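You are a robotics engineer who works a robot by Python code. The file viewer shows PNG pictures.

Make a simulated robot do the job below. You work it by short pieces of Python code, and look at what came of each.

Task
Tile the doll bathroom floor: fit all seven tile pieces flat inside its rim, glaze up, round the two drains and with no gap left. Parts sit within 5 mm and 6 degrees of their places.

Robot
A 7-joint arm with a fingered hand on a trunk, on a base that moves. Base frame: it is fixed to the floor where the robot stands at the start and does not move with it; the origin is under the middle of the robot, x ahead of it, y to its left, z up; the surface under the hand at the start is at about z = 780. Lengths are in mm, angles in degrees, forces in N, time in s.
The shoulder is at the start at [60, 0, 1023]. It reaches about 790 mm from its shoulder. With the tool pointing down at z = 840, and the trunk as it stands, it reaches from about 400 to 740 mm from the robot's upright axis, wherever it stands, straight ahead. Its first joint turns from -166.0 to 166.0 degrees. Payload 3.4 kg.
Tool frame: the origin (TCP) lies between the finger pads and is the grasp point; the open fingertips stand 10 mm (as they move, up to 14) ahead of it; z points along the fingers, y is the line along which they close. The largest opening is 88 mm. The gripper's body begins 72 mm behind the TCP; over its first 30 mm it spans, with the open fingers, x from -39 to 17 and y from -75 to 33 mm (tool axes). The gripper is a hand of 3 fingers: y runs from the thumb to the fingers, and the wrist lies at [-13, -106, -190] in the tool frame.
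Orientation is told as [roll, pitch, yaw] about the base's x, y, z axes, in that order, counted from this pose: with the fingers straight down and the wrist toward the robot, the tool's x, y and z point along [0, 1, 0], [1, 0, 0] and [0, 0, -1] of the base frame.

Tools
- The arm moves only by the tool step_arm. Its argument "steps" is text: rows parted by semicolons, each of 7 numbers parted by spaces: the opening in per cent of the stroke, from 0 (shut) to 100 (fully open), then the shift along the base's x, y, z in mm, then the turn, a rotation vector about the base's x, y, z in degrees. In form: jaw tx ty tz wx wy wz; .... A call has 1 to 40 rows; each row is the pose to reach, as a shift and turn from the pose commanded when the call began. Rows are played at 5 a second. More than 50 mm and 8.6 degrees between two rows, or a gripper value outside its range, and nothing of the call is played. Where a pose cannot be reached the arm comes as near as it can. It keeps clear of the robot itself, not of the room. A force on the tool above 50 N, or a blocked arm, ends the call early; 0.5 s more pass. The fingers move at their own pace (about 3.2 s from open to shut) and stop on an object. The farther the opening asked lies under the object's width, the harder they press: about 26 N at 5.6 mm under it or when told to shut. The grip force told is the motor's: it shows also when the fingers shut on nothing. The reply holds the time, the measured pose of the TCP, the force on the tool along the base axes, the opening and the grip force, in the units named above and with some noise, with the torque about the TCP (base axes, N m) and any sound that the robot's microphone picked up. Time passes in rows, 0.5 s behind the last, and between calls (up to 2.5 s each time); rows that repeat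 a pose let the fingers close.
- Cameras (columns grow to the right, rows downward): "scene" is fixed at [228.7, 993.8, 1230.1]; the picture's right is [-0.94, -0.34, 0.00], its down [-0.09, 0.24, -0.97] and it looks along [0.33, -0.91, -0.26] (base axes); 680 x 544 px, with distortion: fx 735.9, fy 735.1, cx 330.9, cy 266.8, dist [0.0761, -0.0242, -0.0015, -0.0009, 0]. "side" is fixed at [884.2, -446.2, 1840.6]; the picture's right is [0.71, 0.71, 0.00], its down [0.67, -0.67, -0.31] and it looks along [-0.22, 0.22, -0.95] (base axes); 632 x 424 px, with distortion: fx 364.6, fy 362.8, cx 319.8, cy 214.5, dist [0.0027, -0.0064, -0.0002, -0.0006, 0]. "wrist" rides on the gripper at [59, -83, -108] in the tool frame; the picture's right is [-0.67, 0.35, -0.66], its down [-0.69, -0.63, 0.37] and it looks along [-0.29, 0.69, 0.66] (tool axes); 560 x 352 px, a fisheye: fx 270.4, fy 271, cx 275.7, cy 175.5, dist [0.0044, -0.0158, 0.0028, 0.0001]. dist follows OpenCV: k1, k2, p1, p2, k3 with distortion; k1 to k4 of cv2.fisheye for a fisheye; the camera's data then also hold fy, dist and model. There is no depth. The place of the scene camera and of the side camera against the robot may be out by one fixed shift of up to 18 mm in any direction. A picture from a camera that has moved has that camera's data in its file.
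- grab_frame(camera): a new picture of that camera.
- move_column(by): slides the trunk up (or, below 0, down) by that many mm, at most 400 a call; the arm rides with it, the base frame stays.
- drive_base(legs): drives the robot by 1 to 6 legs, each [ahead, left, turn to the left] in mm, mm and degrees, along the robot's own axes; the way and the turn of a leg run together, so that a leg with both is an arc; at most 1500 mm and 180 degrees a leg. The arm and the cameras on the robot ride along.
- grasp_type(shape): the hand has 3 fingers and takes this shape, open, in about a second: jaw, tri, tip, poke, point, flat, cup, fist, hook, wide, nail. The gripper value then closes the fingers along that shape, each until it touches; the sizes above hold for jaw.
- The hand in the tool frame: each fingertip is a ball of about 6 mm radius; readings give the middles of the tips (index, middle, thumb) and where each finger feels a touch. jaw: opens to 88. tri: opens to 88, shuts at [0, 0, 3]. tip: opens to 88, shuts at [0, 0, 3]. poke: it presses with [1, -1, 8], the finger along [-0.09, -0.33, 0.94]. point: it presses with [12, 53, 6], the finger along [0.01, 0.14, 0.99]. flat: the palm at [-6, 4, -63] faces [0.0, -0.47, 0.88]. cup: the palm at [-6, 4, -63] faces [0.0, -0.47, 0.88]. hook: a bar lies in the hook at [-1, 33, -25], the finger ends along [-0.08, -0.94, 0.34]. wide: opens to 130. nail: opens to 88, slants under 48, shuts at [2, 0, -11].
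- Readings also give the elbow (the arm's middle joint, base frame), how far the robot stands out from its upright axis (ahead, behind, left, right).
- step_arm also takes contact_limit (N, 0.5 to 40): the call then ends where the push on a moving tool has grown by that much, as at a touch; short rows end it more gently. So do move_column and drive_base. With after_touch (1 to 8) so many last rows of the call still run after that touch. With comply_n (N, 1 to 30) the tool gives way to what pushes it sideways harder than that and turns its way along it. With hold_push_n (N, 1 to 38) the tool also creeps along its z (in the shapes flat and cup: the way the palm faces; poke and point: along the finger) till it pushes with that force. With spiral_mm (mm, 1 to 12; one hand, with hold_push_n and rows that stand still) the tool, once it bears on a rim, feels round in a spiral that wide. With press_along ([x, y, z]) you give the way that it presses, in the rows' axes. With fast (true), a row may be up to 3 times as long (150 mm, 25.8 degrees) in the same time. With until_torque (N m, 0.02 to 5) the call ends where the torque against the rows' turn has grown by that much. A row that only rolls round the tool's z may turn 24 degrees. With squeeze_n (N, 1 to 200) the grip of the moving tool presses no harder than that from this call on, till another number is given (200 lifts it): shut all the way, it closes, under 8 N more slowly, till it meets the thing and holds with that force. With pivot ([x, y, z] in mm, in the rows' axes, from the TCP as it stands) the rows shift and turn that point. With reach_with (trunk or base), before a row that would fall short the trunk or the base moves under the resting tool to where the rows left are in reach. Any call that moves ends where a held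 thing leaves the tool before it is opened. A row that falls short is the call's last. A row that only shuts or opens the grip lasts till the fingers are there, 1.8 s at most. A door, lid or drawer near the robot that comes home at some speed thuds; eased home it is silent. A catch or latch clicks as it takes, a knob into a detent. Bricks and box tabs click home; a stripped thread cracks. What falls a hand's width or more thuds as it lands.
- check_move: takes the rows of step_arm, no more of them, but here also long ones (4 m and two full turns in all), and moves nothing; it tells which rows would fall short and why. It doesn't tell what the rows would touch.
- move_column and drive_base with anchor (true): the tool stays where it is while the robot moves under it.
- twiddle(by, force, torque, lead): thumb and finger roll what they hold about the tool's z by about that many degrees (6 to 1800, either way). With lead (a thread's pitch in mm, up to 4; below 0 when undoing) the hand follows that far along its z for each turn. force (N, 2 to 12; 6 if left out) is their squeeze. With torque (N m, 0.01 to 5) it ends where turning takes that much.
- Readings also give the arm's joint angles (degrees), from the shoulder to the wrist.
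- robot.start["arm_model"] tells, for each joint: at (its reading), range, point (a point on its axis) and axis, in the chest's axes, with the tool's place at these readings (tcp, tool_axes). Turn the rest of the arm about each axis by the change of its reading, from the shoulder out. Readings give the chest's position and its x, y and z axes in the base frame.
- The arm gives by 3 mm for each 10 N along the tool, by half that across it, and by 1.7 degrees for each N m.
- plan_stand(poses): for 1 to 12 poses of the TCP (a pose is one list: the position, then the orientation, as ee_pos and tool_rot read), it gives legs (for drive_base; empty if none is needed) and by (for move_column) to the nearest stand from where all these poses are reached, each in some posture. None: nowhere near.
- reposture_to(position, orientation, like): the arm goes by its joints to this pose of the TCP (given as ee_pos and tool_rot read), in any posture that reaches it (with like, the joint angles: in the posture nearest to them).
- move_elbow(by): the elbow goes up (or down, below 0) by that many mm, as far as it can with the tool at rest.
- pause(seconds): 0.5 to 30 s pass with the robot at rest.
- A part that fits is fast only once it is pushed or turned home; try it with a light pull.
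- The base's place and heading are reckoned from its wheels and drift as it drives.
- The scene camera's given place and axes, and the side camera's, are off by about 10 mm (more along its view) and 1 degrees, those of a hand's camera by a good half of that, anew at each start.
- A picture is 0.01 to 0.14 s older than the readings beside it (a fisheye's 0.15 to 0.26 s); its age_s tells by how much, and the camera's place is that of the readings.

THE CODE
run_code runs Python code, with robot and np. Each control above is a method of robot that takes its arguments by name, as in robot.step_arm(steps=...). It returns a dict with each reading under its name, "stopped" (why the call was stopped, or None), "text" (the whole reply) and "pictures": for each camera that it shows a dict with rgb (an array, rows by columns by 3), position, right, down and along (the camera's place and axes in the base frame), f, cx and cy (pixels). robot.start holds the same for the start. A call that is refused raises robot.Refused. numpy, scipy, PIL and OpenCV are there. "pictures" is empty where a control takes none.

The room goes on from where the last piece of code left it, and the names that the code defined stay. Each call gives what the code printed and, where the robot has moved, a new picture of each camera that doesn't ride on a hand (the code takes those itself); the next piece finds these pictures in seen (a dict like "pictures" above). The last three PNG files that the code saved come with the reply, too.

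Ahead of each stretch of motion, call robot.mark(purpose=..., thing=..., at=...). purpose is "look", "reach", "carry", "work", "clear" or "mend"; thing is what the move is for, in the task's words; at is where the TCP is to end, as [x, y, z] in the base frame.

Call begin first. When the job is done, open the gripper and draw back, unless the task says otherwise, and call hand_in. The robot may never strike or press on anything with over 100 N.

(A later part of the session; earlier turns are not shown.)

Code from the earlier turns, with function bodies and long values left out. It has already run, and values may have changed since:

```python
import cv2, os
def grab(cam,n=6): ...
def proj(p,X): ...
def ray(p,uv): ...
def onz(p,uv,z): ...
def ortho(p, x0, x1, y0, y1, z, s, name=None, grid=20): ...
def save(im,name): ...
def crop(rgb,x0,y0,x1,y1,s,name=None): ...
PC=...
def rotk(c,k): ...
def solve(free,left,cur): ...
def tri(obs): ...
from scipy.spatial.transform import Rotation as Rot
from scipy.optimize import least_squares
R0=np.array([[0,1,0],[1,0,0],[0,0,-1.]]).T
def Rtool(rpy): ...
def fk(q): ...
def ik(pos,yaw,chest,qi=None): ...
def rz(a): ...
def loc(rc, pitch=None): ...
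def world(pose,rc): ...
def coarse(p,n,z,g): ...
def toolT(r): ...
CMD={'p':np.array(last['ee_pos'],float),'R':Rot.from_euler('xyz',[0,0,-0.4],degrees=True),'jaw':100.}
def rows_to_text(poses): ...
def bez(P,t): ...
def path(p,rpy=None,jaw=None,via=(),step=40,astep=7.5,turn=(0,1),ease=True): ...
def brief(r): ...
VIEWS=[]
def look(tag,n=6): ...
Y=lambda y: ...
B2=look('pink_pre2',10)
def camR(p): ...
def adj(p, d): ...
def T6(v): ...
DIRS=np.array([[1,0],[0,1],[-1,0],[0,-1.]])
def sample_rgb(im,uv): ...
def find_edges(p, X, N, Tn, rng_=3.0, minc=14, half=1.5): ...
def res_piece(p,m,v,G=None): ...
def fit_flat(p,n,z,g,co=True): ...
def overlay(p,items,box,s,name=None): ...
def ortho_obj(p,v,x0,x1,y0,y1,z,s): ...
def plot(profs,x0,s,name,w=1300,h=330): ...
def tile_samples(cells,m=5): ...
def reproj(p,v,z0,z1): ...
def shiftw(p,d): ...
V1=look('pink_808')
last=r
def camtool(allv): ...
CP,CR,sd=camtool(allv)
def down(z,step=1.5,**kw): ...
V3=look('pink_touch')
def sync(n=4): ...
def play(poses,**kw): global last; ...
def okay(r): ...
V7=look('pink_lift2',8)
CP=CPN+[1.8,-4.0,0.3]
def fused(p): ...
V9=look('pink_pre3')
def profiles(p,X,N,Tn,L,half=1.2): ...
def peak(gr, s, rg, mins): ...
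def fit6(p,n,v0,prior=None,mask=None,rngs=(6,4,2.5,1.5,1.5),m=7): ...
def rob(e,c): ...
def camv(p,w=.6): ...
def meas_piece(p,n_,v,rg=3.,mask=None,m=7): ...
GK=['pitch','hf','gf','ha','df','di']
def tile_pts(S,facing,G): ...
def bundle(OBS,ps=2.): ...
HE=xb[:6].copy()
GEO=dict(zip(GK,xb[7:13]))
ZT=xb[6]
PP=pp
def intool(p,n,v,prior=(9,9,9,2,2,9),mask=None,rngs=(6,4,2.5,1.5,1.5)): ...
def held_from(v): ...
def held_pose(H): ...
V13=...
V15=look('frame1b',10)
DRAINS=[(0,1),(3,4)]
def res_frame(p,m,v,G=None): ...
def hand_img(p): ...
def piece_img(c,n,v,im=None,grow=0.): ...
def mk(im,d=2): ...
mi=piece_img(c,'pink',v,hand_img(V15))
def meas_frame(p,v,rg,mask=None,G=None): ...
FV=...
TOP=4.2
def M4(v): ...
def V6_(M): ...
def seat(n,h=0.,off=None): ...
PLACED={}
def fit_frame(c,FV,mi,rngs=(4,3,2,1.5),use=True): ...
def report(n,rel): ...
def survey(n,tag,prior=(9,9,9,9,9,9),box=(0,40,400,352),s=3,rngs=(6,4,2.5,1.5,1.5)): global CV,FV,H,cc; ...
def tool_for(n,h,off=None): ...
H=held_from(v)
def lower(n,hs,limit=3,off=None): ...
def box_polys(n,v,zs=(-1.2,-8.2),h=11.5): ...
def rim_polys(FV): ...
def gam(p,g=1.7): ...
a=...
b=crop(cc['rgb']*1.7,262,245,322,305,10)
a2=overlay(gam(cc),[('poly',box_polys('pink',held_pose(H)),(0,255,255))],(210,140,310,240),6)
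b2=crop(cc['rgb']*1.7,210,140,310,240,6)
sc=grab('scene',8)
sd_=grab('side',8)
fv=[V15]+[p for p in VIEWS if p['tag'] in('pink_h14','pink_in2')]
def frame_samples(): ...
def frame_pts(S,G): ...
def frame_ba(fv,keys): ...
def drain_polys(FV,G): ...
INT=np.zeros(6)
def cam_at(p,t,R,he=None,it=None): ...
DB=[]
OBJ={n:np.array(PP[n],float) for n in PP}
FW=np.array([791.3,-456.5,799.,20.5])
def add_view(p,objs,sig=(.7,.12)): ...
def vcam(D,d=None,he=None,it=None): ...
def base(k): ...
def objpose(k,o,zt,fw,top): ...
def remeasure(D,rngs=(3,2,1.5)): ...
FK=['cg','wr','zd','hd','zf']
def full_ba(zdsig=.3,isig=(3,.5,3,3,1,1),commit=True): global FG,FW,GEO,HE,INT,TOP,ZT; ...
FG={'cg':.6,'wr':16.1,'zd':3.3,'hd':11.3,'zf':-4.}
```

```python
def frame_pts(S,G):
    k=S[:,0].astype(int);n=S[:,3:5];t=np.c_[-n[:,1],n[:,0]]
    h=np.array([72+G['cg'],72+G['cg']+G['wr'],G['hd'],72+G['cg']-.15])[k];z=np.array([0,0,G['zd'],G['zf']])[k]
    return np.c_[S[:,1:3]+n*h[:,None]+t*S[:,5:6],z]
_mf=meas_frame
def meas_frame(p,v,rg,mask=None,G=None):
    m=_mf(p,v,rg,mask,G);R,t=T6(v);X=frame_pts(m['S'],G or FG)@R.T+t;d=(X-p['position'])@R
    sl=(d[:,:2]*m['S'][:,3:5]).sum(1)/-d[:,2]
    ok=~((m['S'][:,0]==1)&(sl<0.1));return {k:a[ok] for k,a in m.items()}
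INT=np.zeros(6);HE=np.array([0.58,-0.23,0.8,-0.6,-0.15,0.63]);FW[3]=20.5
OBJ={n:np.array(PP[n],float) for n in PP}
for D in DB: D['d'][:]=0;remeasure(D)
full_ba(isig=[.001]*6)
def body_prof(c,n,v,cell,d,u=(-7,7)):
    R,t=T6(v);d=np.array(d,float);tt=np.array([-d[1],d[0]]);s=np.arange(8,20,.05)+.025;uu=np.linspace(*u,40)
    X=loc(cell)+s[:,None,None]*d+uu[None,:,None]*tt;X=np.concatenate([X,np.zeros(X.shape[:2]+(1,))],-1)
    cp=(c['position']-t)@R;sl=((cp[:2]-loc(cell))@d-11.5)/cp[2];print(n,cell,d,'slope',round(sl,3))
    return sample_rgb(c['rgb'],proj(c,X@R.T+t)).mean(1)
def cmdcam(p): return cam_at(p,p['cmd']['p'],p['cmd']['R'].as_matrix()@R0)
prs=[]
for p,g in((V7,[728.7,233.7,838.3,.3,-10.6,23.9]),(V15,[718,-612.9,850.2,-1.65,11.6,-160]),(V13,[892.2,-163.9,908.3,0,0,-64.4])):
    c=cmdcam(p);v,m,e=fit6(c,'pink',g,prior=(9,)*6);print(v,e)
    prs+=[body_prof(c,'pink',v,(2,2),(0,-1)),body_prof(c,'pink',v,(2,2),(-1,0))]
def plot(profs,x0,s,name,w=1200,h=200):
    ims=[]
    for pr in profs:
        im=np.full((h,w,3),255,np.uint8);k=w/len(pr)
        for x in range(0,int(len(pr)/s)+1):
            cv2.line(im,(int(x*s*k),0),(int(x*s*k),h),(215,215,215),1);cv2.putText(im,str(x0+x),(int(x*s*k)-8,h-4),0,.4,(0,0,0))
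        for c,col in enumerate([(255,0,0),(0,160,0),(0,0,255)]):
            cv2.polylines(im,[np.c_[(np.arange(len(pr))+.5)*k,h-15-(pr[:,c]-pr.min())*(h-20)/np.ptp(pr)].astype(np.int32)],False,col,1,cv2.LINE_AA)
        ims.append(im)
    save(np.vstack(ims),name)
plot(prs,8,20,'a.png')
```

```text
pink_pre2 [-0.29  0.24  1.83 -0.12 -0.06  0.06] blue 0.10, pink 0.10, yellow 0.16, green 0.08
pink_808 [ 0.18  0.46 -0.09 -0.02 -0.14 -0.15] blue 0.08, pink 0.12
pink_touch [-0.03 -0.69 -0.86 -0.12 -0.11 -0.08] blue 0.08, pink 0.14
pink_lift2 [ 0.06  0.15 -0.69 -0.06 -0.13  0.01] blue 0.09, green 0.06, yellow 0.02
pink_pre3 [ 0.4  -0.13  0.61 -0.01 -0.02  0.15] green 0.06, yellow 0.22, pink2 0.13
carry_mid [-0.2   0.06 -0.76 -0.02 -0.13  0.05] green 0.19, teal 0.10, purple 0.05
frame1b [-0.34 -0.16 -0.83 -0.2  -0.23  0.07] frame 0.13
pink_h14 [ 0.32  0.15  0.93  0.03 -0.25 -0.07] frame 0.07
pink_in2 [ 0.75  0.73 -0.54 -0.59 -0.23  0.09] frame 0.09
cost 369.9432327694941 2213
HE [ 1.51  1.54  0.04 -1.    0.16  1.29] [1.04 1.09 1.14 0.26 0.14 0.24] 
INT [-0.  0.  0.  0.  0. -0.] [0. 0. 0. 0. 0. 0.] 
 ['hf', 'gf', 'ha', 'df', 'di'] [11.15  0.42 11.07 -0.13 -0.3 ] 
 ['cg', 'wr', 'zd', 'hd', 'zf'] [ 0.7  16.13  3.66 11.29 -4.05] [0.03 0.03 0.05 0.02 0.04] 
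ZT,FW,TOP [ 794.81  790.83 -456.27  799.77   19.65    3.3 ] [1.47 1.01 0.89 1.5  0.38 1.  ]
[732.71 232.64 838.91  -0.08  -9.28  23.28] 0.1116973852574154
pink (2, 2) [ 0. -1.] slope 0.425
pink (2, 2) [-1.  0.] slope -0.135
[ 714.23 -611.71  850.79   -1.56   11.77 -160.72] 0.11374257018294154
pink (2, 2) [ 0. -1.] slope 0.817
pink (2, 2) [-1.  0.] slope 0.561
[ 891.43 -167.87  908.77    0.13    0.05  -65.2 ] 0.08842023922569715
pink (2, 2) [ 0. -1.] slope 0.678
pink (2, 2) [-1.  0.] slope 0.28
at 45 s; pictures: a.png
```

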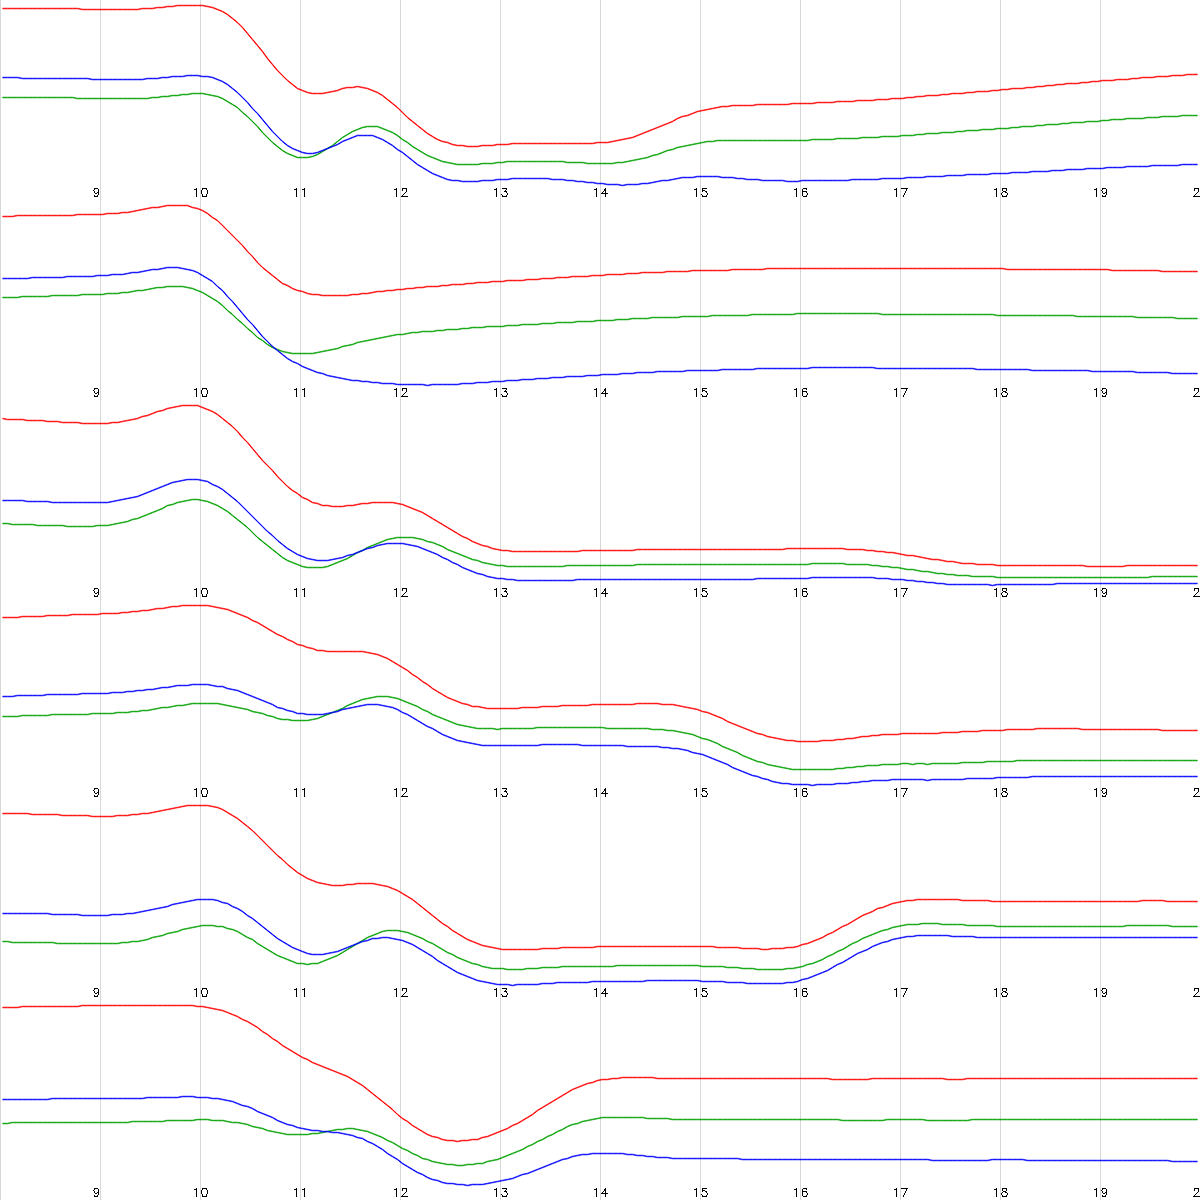

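```python
def prof(c,v,cen,d,h,z,u,s0=-4,s1=10):
    R,t=T6(v);d=np.array(d,float);tt=np.array([-d[1],d[0]]);s=h+np.arange(s0,s1,.05)+.025;uu=np.linspace(*u,60)
    X=np.array(cen)+s[:,None,None]*d+uu[None,:,None]*tt;X=np.concatenate([X,np.full(X.shape[:2]+(1,),z)],-1)
    cp=(c['position']-t)@R;sl=((cp[:2]-np.array(cen))@d-h)/(cp[2]-z);print(cen,d,'slope',round(sl,3))
    return sample_rgb(c['rgb'],proj(c,X@R.T+t)).mean(1)
fw=np.r_[FW[:3],0,0,FW[3]];prs=[]
for D in DB[-3:]:
    c=vcam(D)
    if D is DB[-3]: prs.append(prof(c,fw,(-72,-96),(0,1),11.5,FG['zd'],(-10,2)))
    prs.append(prof(c,fw,(-72,-96),(1,0),11.5,FG['zd'],(-3,8)))
prs.append(prof(c,fw,(0,-24),(0,1),11.5,FG['zd'],(-8,8)))
plot(prs,-4,20,'a.png');prs=[]
for D in (DB[-3],DB[-1]):
    c=vcam(D)
    prs.append(prof(c,fw,(-60,-60),(1,0),-72,0,(25,45)));prs.append(prof(c,fw,(-60,-60),(0,1),-72,0,(-60,-20)));prs.append(prof(c,fw,(-60,-60),(0,-1),-72,0,(0,40)));prs.append(prof(c,fw,(-60,-60),(-1,0),-72,0,(-15,40)))
plot(prs,-4,20,'b.png',h=150)
```

```text
(-72, -96) [0. 1.] slope 0.58
(-72, -96) [1. 0.] slope 0.167
(-72, -96) [1. 0.] slope 0.479
(-72, -96) [1. 0.] slope 0.551
(0, -24) [0. 1.] slope 0.351
(-60, -60) [1. 0.] slope 0.59
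(-60, -60) [0. 1.] slope 0.851
(-60, -60) [ 0. -1.] slope 0.01
(-60, -60) [-1.  0.] slope 0.271
(-60, -60) [1. 0.] slope 1.283
(-60, -60) [0. 1.] slope 1.597
(-60, -60) [ 0. -1.] slope -0.079
(-60, -60) [-1.  0.] slope 0.234
at 45 s; pictures: a.png, b.png
```

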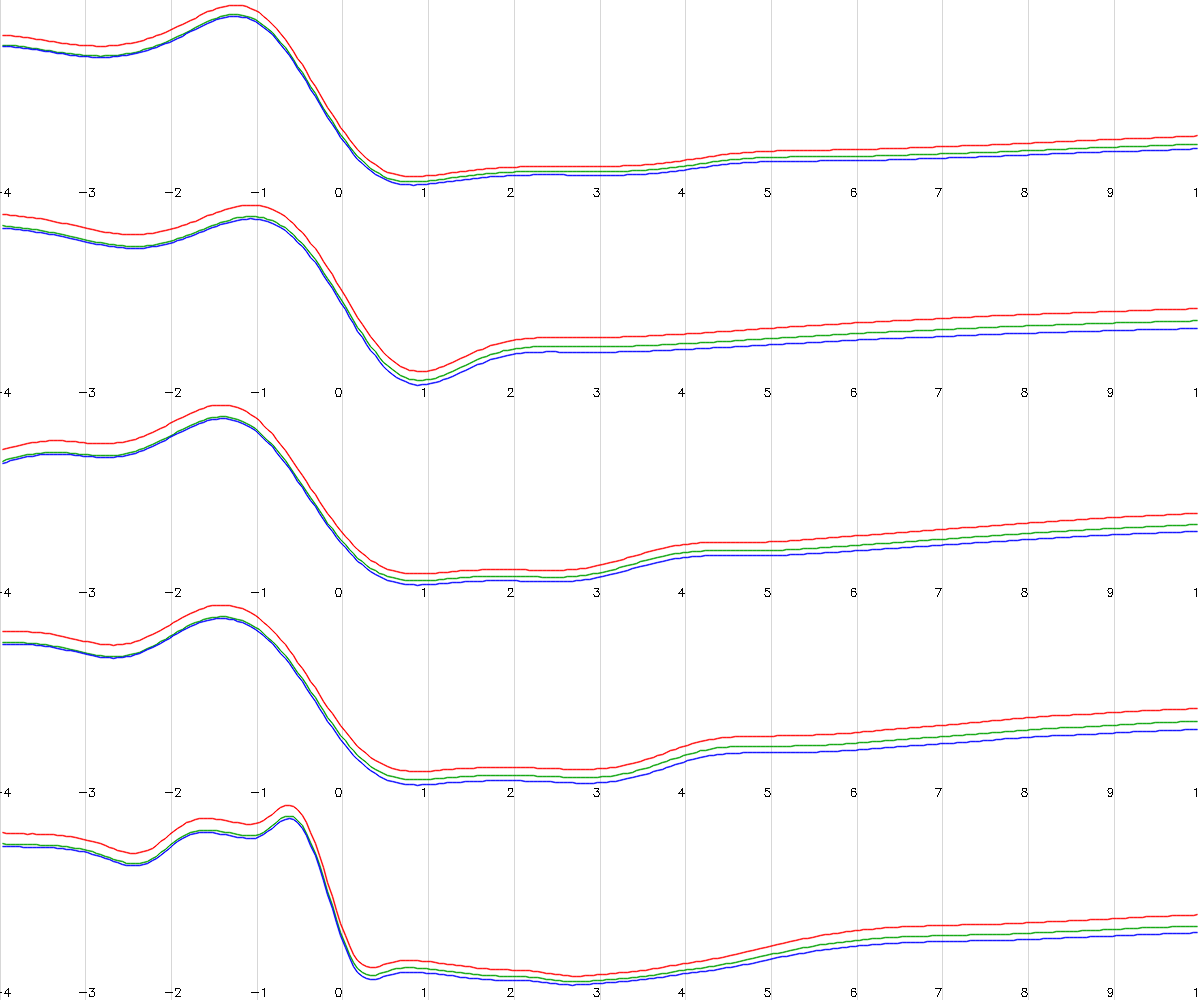

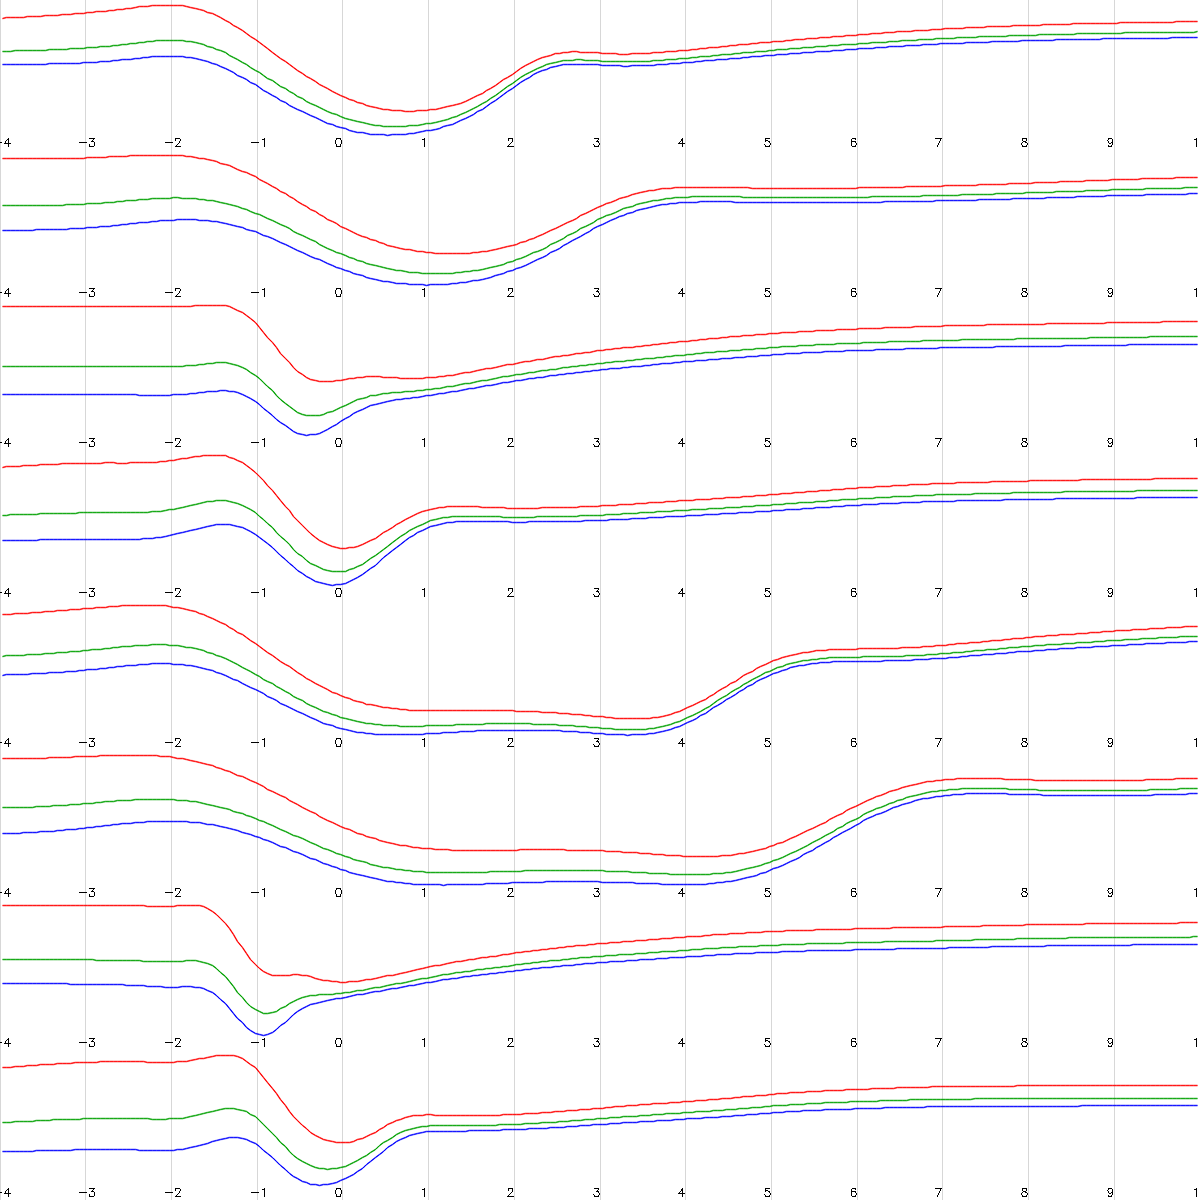

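```python
def frame_pts(S,G):
    k=S[:,0].astype(int);n=S[:,3:5];t=np.c_[-n[:,1],n[:,0]]
    h=np.array([72+G['cg'],72+G['cg']+G['wr'],G['hd'],72+G['cg']])[k];z=np.array([0,0,G['zf']+6.9,G['zf']])[k]
    th=S[:,6] if S.shape[1]>6 else np.full(len(S),-1.)
    th=np.where(th<0,G['phi'],th);rho=G['rho']*(k<2)
    h=h+np.where(k==0,1,-1)*rho*(1-np.sin(th));z=z-rho*(1-np.cos(th))
    return np.c_[S[:,1:3]+n*h[:,None]+t*S[:,5:6],z]
def meas_frame(p,v,rg,mask=None,G=None):
    m=_mf(p,v,rg,mask,G);R,t=T6(v);X=frame_pts(m['S'],G or FG)@R.T+t;d=(X-p['position'])@R;k=m['S'][:,0]
    sl=(d[:,:2]*m['S'][:,3:5]).sum(1)/-d[:,2]*np.where(k==0,-1,1)   # >0: face turned away
    m['S']=np.c_[m['S'],np.where(sl>0,np.arctan2(1,sl),-1)]
    ok=~((k==1)&(sl<0.1))&~((k==0)&(sl>-0.15)&(sl<0.1));return {k:a[ok] for k,a in m.items()}
FK=['cg','wr','rho','hd','zf','phi'];FG={'cg':.4,'wr':16.5,'rho':.8,'hd':11.3,'zf':-4.2,'phi':.9}
def tcp_in_cam(he,cp):
    Rn=CR@Rot.from_rotvec(np.radians(he[3:6])).as_matrix();return -Rn.T@(cp+CR@he[:3])
TC=tcp_in_cam(np.array([0.58,-0.23,0.8,-0.6,-0.15,0.63]),CP+[0,1,0.5])
def full_ba(commit=True,quiet=False):
    global HE,GEO,FG,ZT,FW,TOP
    ks=[k for k in OBJ if any(k in D['m'] for D in DB)];gk=GK[1:]
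    x0=np.r_[HE,[GEO[k] for k in gk],[FG[k] for k in FK],ZT,FW,TOP,np.concatenate([OBJ[k] for k in ks]),np.concatenate([D['d'] for D in DB])];a=23;b=a+3*len(ks)
    def vres(x,i,show=False):
        D=DB[i];d=x[b+6*i:b+6*i+6];c=vcam(D,d,x[:6]);G=dict(zip(gk,x[6:11]));G['pitch']=24.;F=dict(zip(FK,x[11:17]))
        out=[d/np.repeat(D['sig'],3)];txt=[]
        for k,m in D['m'].items():
            if k=='frame': e=res_frame(c,m,np.r_[x[18:21],0,0,x[21]],F)
            else: j=a+3*ks.index(k);e=res_piece(c,m,objpose(k,x[j:j+3],x[17],x[18:22],x[22]),G)
            txt.append('%s %.2f'%(k,np.median(abs(e))));out.append(rob(e,.35)/.45)
        if show: print(D['p']['tag'],d,', '.join(txt))
        return np.concatenate(out)
    pri=lambda x:np.r_[(tcp_in_cam(x[:6],CP)-TC)/.7,x[3:6]/.6,(x[22]-x[15]-7)/.3,(x[16]-.9)/.3,(x[13]-.8)/.5]
    f=lambda x:np.concatenate([pri(x)]+[vres(x,i) for i in range(len(DB))])
    def jac(x):
        parts=[pri(x)]+[vres(x,i) for i in range(len(DB))];o=np.cumsum([0]+[len(q) for q in parts]);J=np.zeros((o[-1],len(x)))
        for j in range(len(x)):
            y=x.copy();y[j]+=1e-4;J[:o[1],j]=(pri(y)-parts[0])/1e-4
            for i in range(len(DB)):
                if j>=b and (j-b)//6!=i: continue
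                if a<=j<b and ks[(j-a)//3] not in DB[i]['m']: continue
                J[o[i+1]:o[i+2],j]=(vres(y,i)-parts[i+1])/1e-4
        return J
    r=least_squares(f,x0,jac,max_nfev=25);x=r.x;sd=np.sqrt(np.diag(np.linalg.inv(r.jac.T@r.jac)))
    if not quiet:
        for i in range(len(DB)): vres(x,i,True)
    print('cost',r.cost,len(r.fun));print('HE',x[:6],sd[:6],tcp_in_cam(x[:6],CP)-TC,'\n',gk,x[6:11],'\n',FK,x[11:17],sd[11:17],'\nZT,FW,TOP',x[17:23],sd[17:23])
    if commit:
        HE=x[:6].copy();GEO=dict(zip(gk,x[6:11]));GEO['pitch']=24.;FG=dict(zip(FK,x[11:17]));ZT=x[17];FW=x[18:22].copy();TOP=x[22]
        for j,k in enumerate(ks): OBJ[k]=x[a+3*j:a+3+3*j].copy()
        for i,D in enumerate(DB): D['d']=x[b+6*i:b+6*i+6].copy()
for D in DB: remeasure(D)
full_ba()
FV=np.r_[FW[:3],0,0,FW[3]]+[0,0,1.5,.5,0,0]
survey('pink','pink_in3',box=(130,90,360,320),s=4.5)
def box_polys(n,v,zs=(-1.05,-7.),h=11.5,_f=box_polys): return _f(n,v,zs,h)
a=overlay(gam(cc),[('poly',box_polys('pink',held_pose(H)),(0,255,255)),('poly',rim_polys(FV),(255,255,0))],(262,245,322,305),10)
a2=overlay(gam(cc),[('poly',box_polys('pink',held_pose(H)),(0,255,255))],(210,140,310,240),6);save(np.hstack([a,a2]),'b.png')
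```

```text
pink_pre2 [-0.28  0.09  1.77 -0.1  -0.04  0.06] blue 0.09, pink 0.09, yellow 0.15, green 0.07
pink_808 [ 0.08  0.52 -0.15 -0.03 -0.1  -0.13] blue 0.08, pink 0.12
pink_touch [-0.26 -0.52 -0.85 -0.13 -0.11 -0.08] blue 0.11, pink 0.14
pink_lift2 [-0.08  0.15 -0.7  -0.04 -0.11  0.01] blue 0.09, green 0.09, yellow 0.02
pink_pre3 [ 0.77 -0.17  0.63 -0.04 -0.01  0.14] green 0.07, yellow 0.22, pink2 0.14
carry_mid [-0.18 -0.04 -0.67 -0.05 -0.05  0.03] green 0.19, teal 0.12, purple 0.04
frame1b [-0.57 -0.04 -1.   -0.14 -0.22  0.04] frame 0.08
pink_h14 [ 0.5  -0.01  1.06 -0.12 -0.18 -0.04] frame 0.10
pink_in2 [ 0.78  0.63 -0.36 -0.78 -0.23  0.08] frame 0.09
cost 185.09373790027774 2138
HE [ 0.65  0.32  1.63 -0.35 -0.03  0.8 ] [0.62 0.56 0.59 0.15 0.09 0.13] [-0.3  -0.36  0.08] 
 ['hf', 'gf', 'ha', 'df', 'di'] [11.14  0.5  11.03 -0.13 -0.29] 
 ['cg', 'wr', 'rho', 'hd', 'zf', 'phi'] [ 0.26 16.82  2.12 11.3  -4.53  0.94] [0.06 0.1  0.3  0.02 0.16 0.04] 
ZT,FW,TOP [ 794.08  792.23 -457.44  799.61   20.47    2.47] [0.77 0.71 0.69 0.86 0.21 0.34]
held [ 719.96 -612.48  807.03   -0.23   -3.1  -159.72] 0.11 57
frame [ 791.14 -458.02  800.8     0.84    0.01   20.41] 0.09 225
  pink off (down,right,up) [ 0.53 -0.13  4.37] angles [-0.61  3.08 -0.18]  cells [((5, 5), 0.6, -0.2, 5.5), ((5, 4), 0.5, -0.2, 5.2), ((5, 3), 0.5, -0.2, 5.0), ((4, 3), 0.5, -0.1, 3.7), ((3, 3), 0.5, -0.0, 2.4)]
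at 45 s; pictures: a.png, b.png
```

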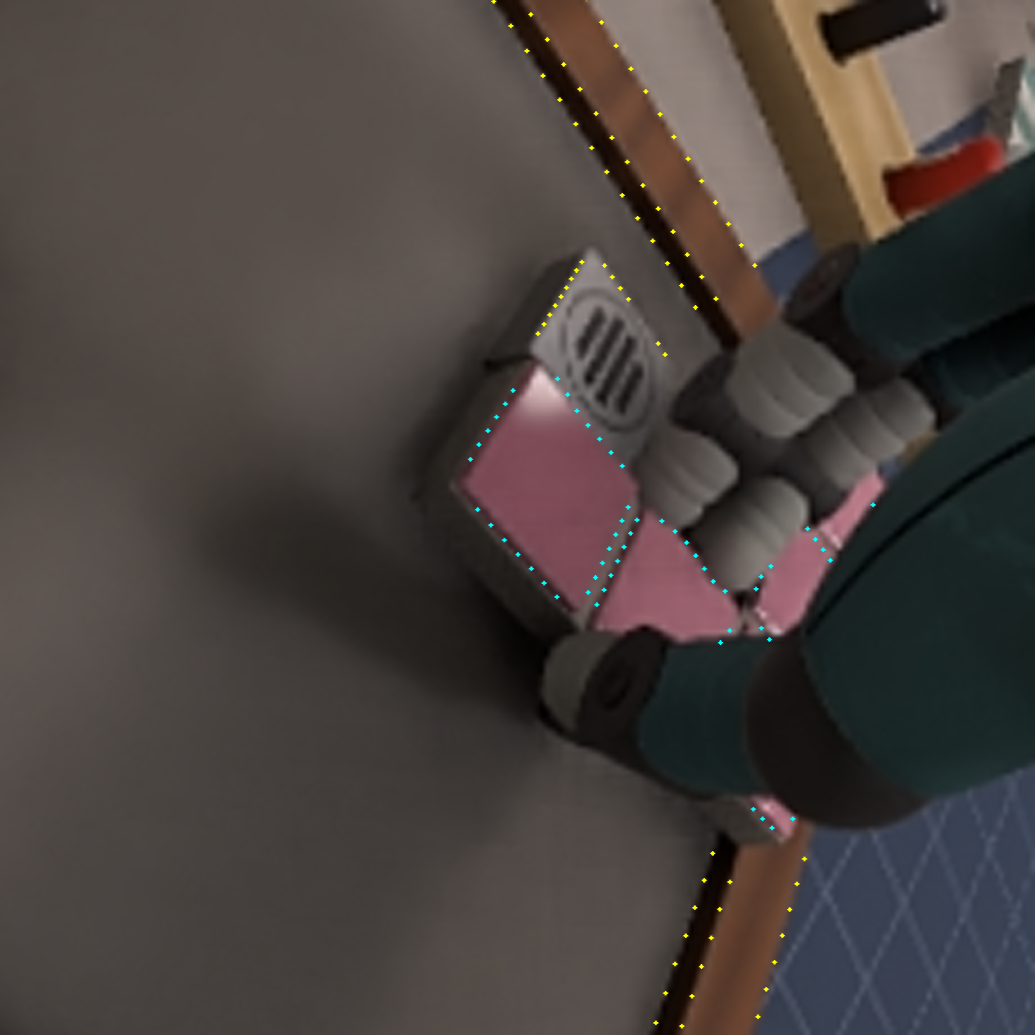

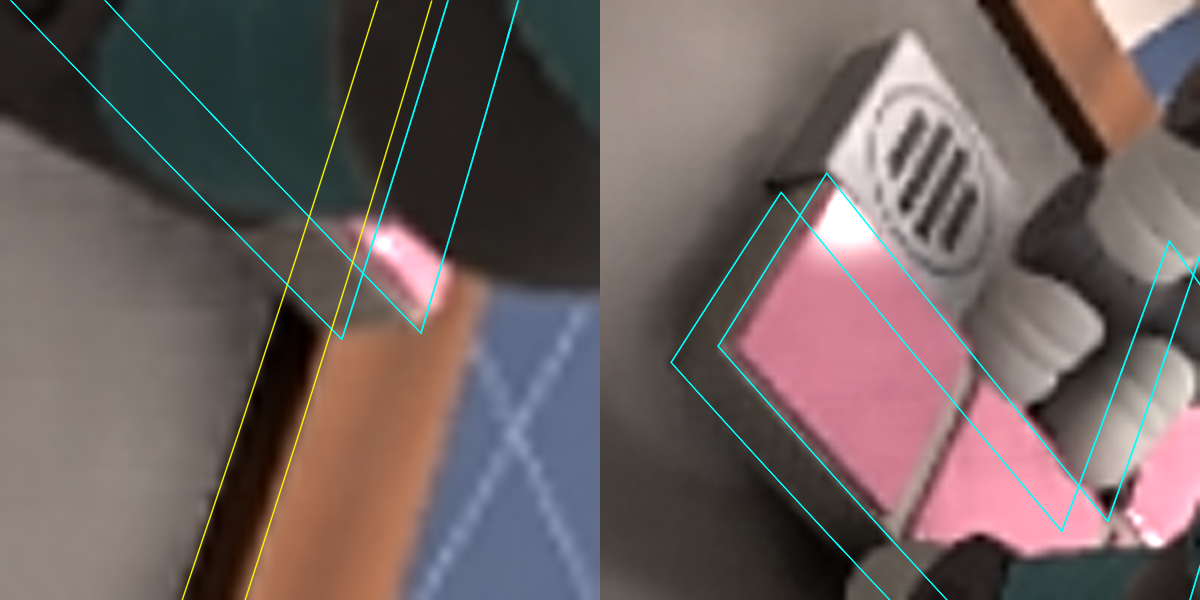

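```python
OFF={'pink':(.15,0),'white':(0,.15),'purple':(-.15,.1),'teal':(-.15,-.15),'blue':(.15,-.1),'green':(-.1,0),'yellow':(0,0)}
FVl=FV.copy();print('loaded view',tool_for('pink',4,(-.7,-.2)),'cmd',CMD['p'],CMD['R'].as_euler('xyz',degrees=True))
p14=fv[1];FV,m,e=fit_frame(cmdcam(p14),np.r_[FW[:3],0,0,FW[3]],p14['mi']);print(FV,e)
print('free view',tool_for('pink',4,(-.7,-.2)))
robot.mark(purpose='carry',thing='pink tile piece',at=list(tool_for('pink',0)[0]))
r=lower('pink',[5.5,5.5,4.5,3.5,2.5,1.7,1,0.3],limit=2.5,off=(-.7,-.2))
survey('pink','pink_in4',box=(130,90,360,320),s=4.5)
```

```text
loaded view (array([ 731.92, -556.72,  807.76]), array([ -9.76,  -1.81, -69.11])) cmd [ 730.89 -557.21  807.16] [-12.85  -2.39 -69.12]
[ 790.93 -457.53  798.01    0.15    0.21   20.6 ] 0.08623439880716134
free view (array([ 732.03, -556.33,  806.15]), array([ -9.96,  -2.5 , -68.92]))
t 46.9 pos [731.7, -556.2, 807.1] rot [-10.2, -2.5, -69.2] F [0.8, -0.1, 0.4] w 18.2 gf 13.8 
  tips [[3.6, 16.8, 2.8], [-9.8, 16.2, 2.9], [0.7, -13.5, 1.7]] q [-7.3, 72.3, -53.9, 98.1, 68.7, 12.7, -9.3] trunk [-583.0, 7.0] stop stopped in row 6: the force on the tool changed by as much as was asked; the commanded pose now lies on the row's line, as far along as the tool got
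  > touch: [[4.8, 13.2, 2.7], [-8.7, 11.2, 4.0], [0.7, -10.7, 3.0]]
  > joints allow a turn about the tool's z of: [90.0, 0.0]
  > stopped in row 6: the force on the tool changed by as much as was asked; the commanded pose now lies on the row's line, as far along as the tool got
  sync [ 731.84 -556.18  806.62] [0.37 0.4  0.32]
held [ 721.75 -611.27  804.5     0.14    1.41 -158.98] 0.09 59
frame [ 791.63 -457.01  801.09    0.58   -0.12   20.75] 0.08 231
  pink off (down,right,up) [ 0.14 -0.61  2.31] angles [-0.72 -1.28  0.28]  cells [((5, 5), -0.0, -0.5, 2.4), ((5, 4), 0.1, -0.5, 2.1), ((5, 3), 0.2, -0.5, 1.8), ((4, 3), 0.2, -0.7, 2.3), ((3, 3), 0.2, -0.8, 2.9)]
at 47 s; pictures: scene, side, a.png
```

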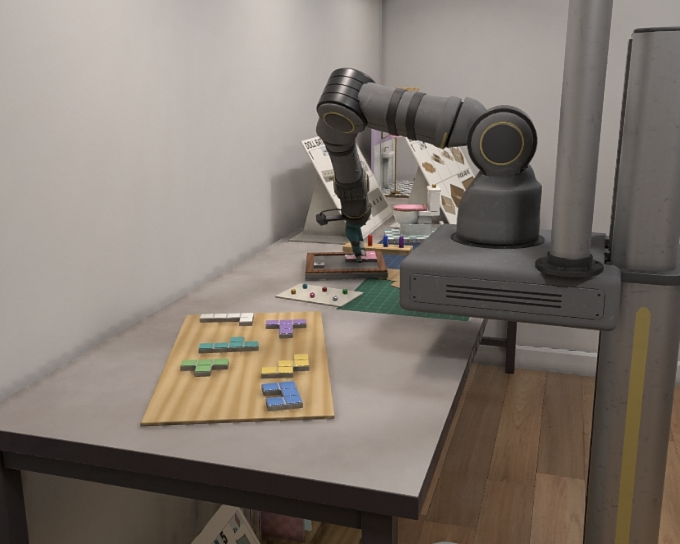

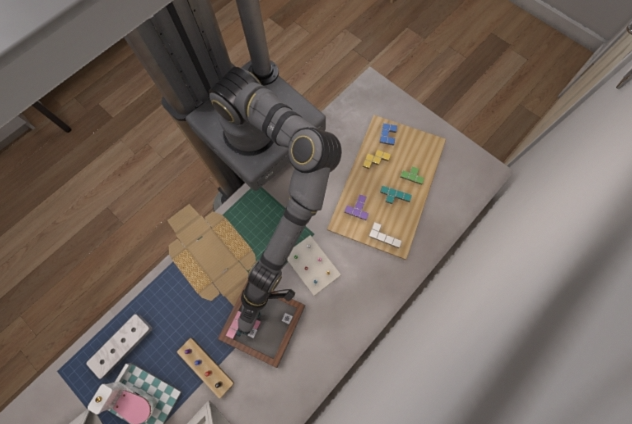

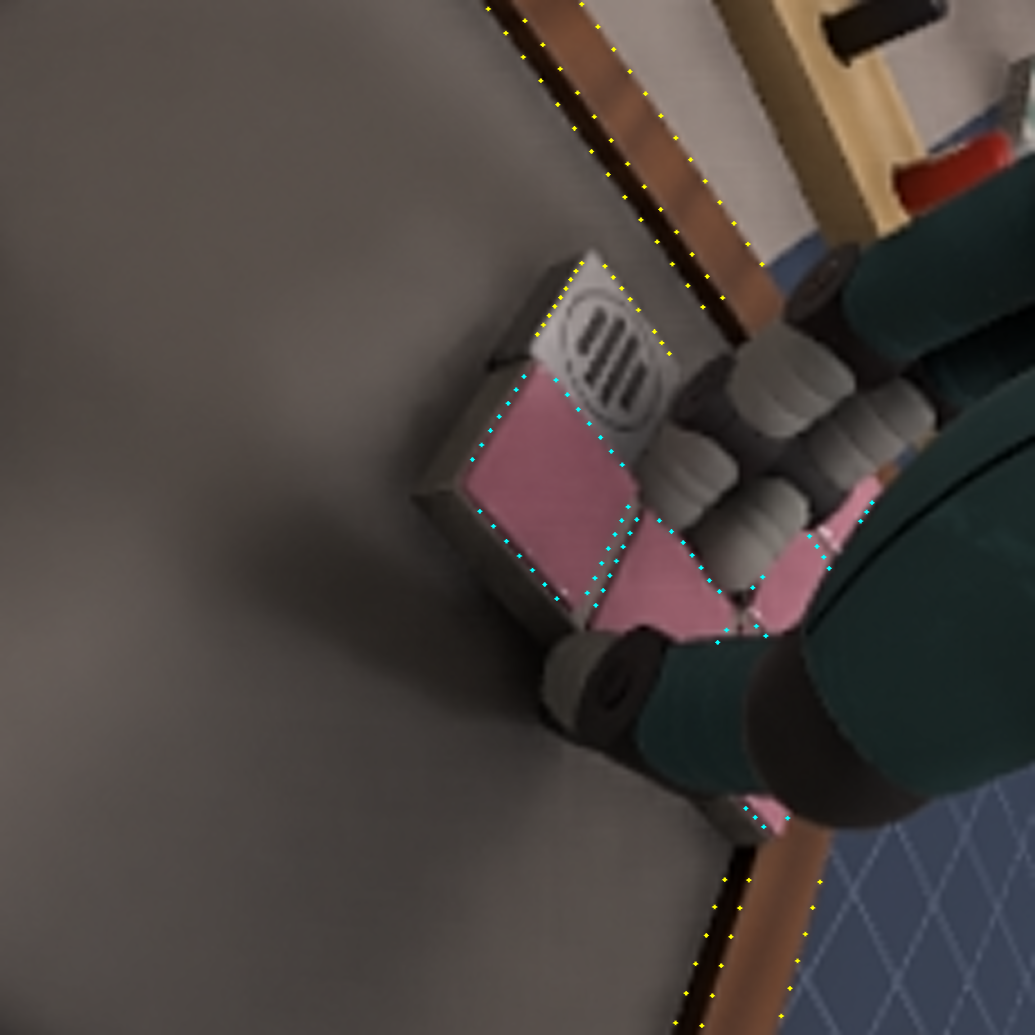

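```python
def fshift(down=0,right=0,up=0): return np.r_[rz(FV[5])@[-down,-right],up]
def release(n,jaw,sh=(0,0,0),rise=35,rpy=None):
    p=CMD['p']+fshift(*sh);Rr=CMD['R'];j0=CMD['jaw']
    robot.mark(purpose='clear',thing=n+' tile piece',at=list(p+[0,0,rise]))
    pl=([(j0,p,Rr)] if np.any(sh) else [])+[((j0+jaw)/2,p,Rr),(jaw,p,Rr)]
    e0=Rr.as_euler('xyz',degrees=True);e1=np.array([0,0,e0[2]]) if rpy is None else np.array(rpy)
    for a,b in((.08,0),(.28,0),(.6,.4),(.85,.8),(.97,1),(1,1)): pl.append((jaw,p+[0,0,rise*a],Rot.from_euler('xyz',e0+(e1-e0)*b,degrees=True)))
    return play(pl)
def check_placed(p=None,box=(0,40,400,352),s=3):
    p=p or CV;c=p['c'];items=[]
    for n in PLACED:
        v0=V6_(M4(FV)@M4(PLACED[n]));v,m,e=fit6(c,n,v0,prior=(9,)*6,mask=mk(p['mi'],1),rngs=(4,3,2,1.5))
        if v is None or len(m['uv'])<25: print(n,'not seen');continue
        rel=V6_(np.linalg.inv(M4(FV))@M4(v));print(n,len(m['uv']),round(e,2));report(n,rel)
        x=least_squares(lambda x:rob(res_piece(c,m,V6_(M4(FV)@M4([x[0],x[1],TOP,0,0,x[2]]))),.3),rel[[0,1,5]]).x
        fl=np.array([x[0],x[1],TOP,0,0,x[2]]);print('   if flat:',end='');report(n,fl);p.setdefault('flat',{})[n]=fl
        items.append(('pts',m['uv'],(0,255,255)))
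    overlay(c,items,box,s,'b.png')
r=release('pink',38,(0,.6,0),rise=45)
PLACED['pink']=seat('pink')
survey(None,'pink_done');check_placed()
```

```text
t 49.8 pos [731.4, -556.9, 852.1] rot [-0.2, 0.1, -69.0] F [0.2, -0.2, 0.2] w 33.2 gf 0.1 
  tips [[5.2, 22.1, 4.2], [-9.6, 23.2, 2.6], [0.1, -22.8, 3.9]] q [5.5, 51.9, -41.8, 104.1, 72.4, 7.8, -27.6] trunk [-583.0, 7.0] stop None
  > joints allow a turn about the tool's z of: [0.0, 0.0]
frame [ 792.43 -456.48  800.74    0.37   -0.11   20.54] 0.07 246
pink 89 0.07
  pink off (down,right,up) [ 0.04 -0.26  2.2 ] angles [ 0.33 -1.42  0.14]  cells [((5, 5), -0.0, -0.2, 1.7), ((5, 4), 0.0, -0.2, 1.8), ((5, 3), 0.1, -0.2, 1.9), ((4, 3), 0.1, -0.3, 2.5), ((3, 3), 0.1, -0.3, 3.1)]
   if flat:  pink off (down,right,up) [0.97 1.04 0.  ] angles [ 0.    0.   -0.05]  cells [((5, 5), 1.0, 1.0, 0.0), ((5, 4), 1.0, 1.0, 0.0), ((5, 3), 1.0, 1.0, 0.0), ((4, 3), 1.0, 1.1, 0.0), ((3, 3), 1.0, 1.1, 0.0)]
at 50 s; pictures: scene, side, a.png, b.png
```

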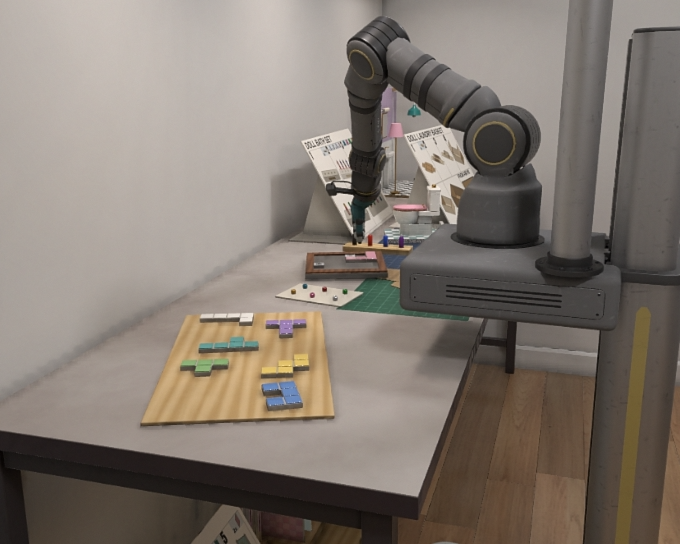

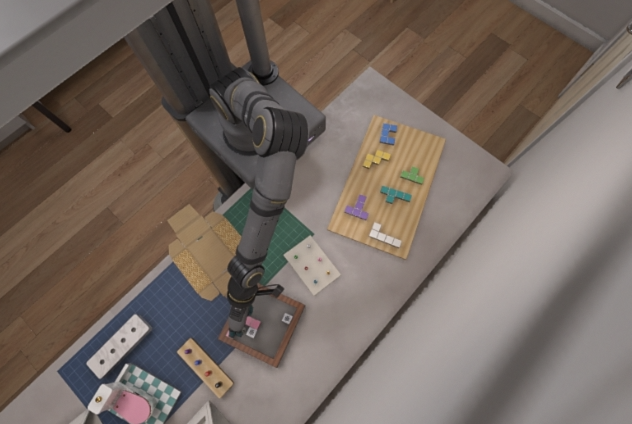

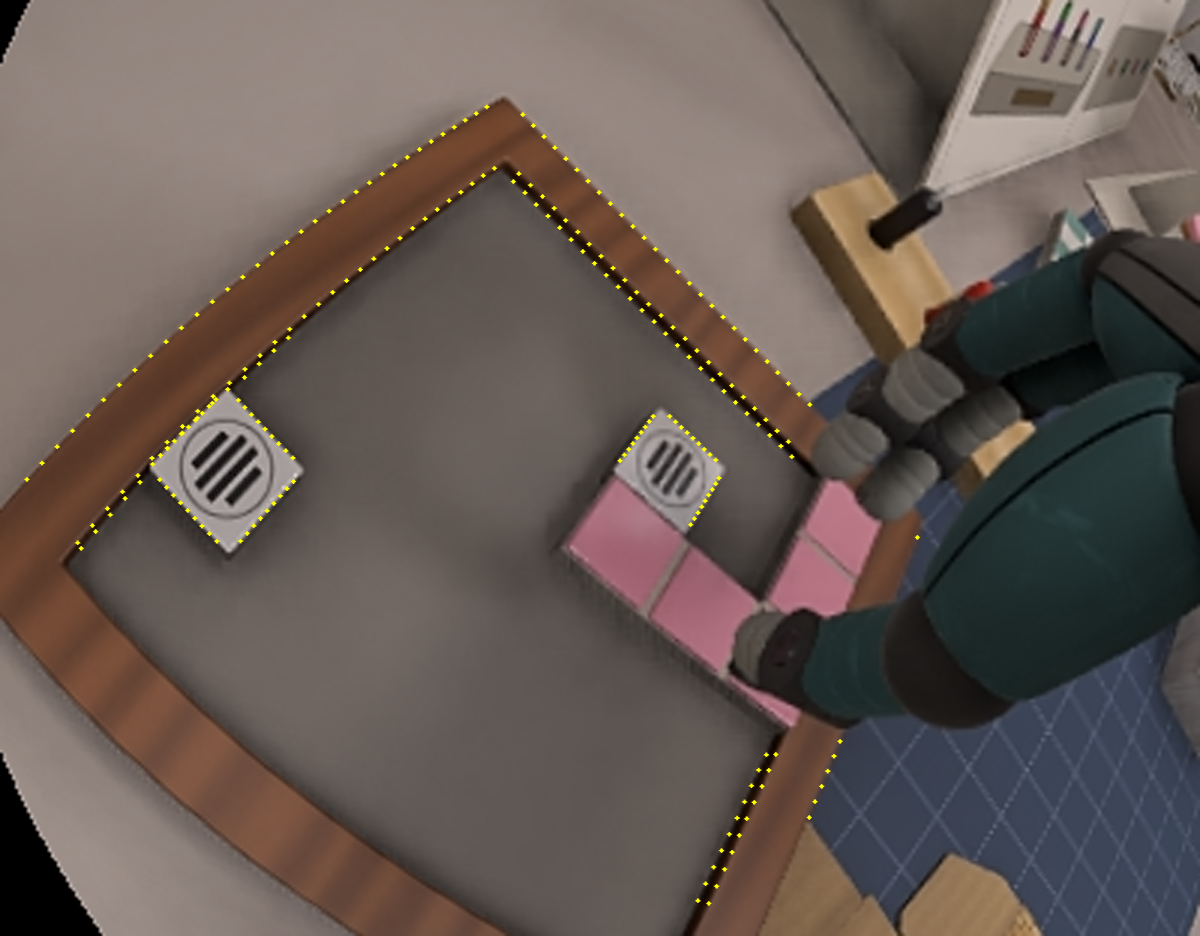

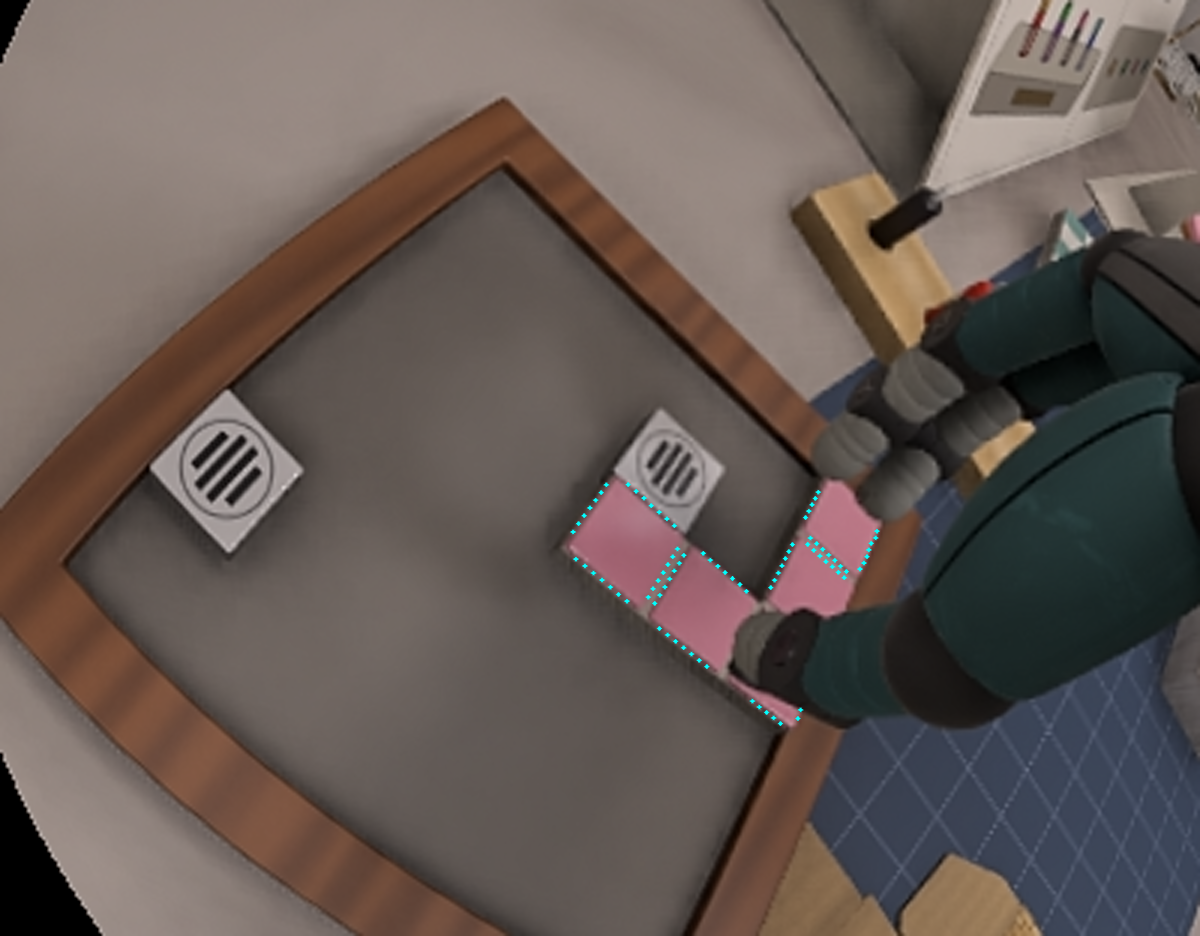

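```python
crop(CV['rgb']*1.4,175,165,315,295,8,'a.png')
sc=grab('scene',10);crop(sc['rgb']*1.2,298,235,398,285,12,'b.png')
save(ortho_obj(gam(cc,1.3),FV,-155,-50,-155,-50,3,10),'c.png')
```

```text
at 50 s; pictures: a.png, b.png, c.png
```

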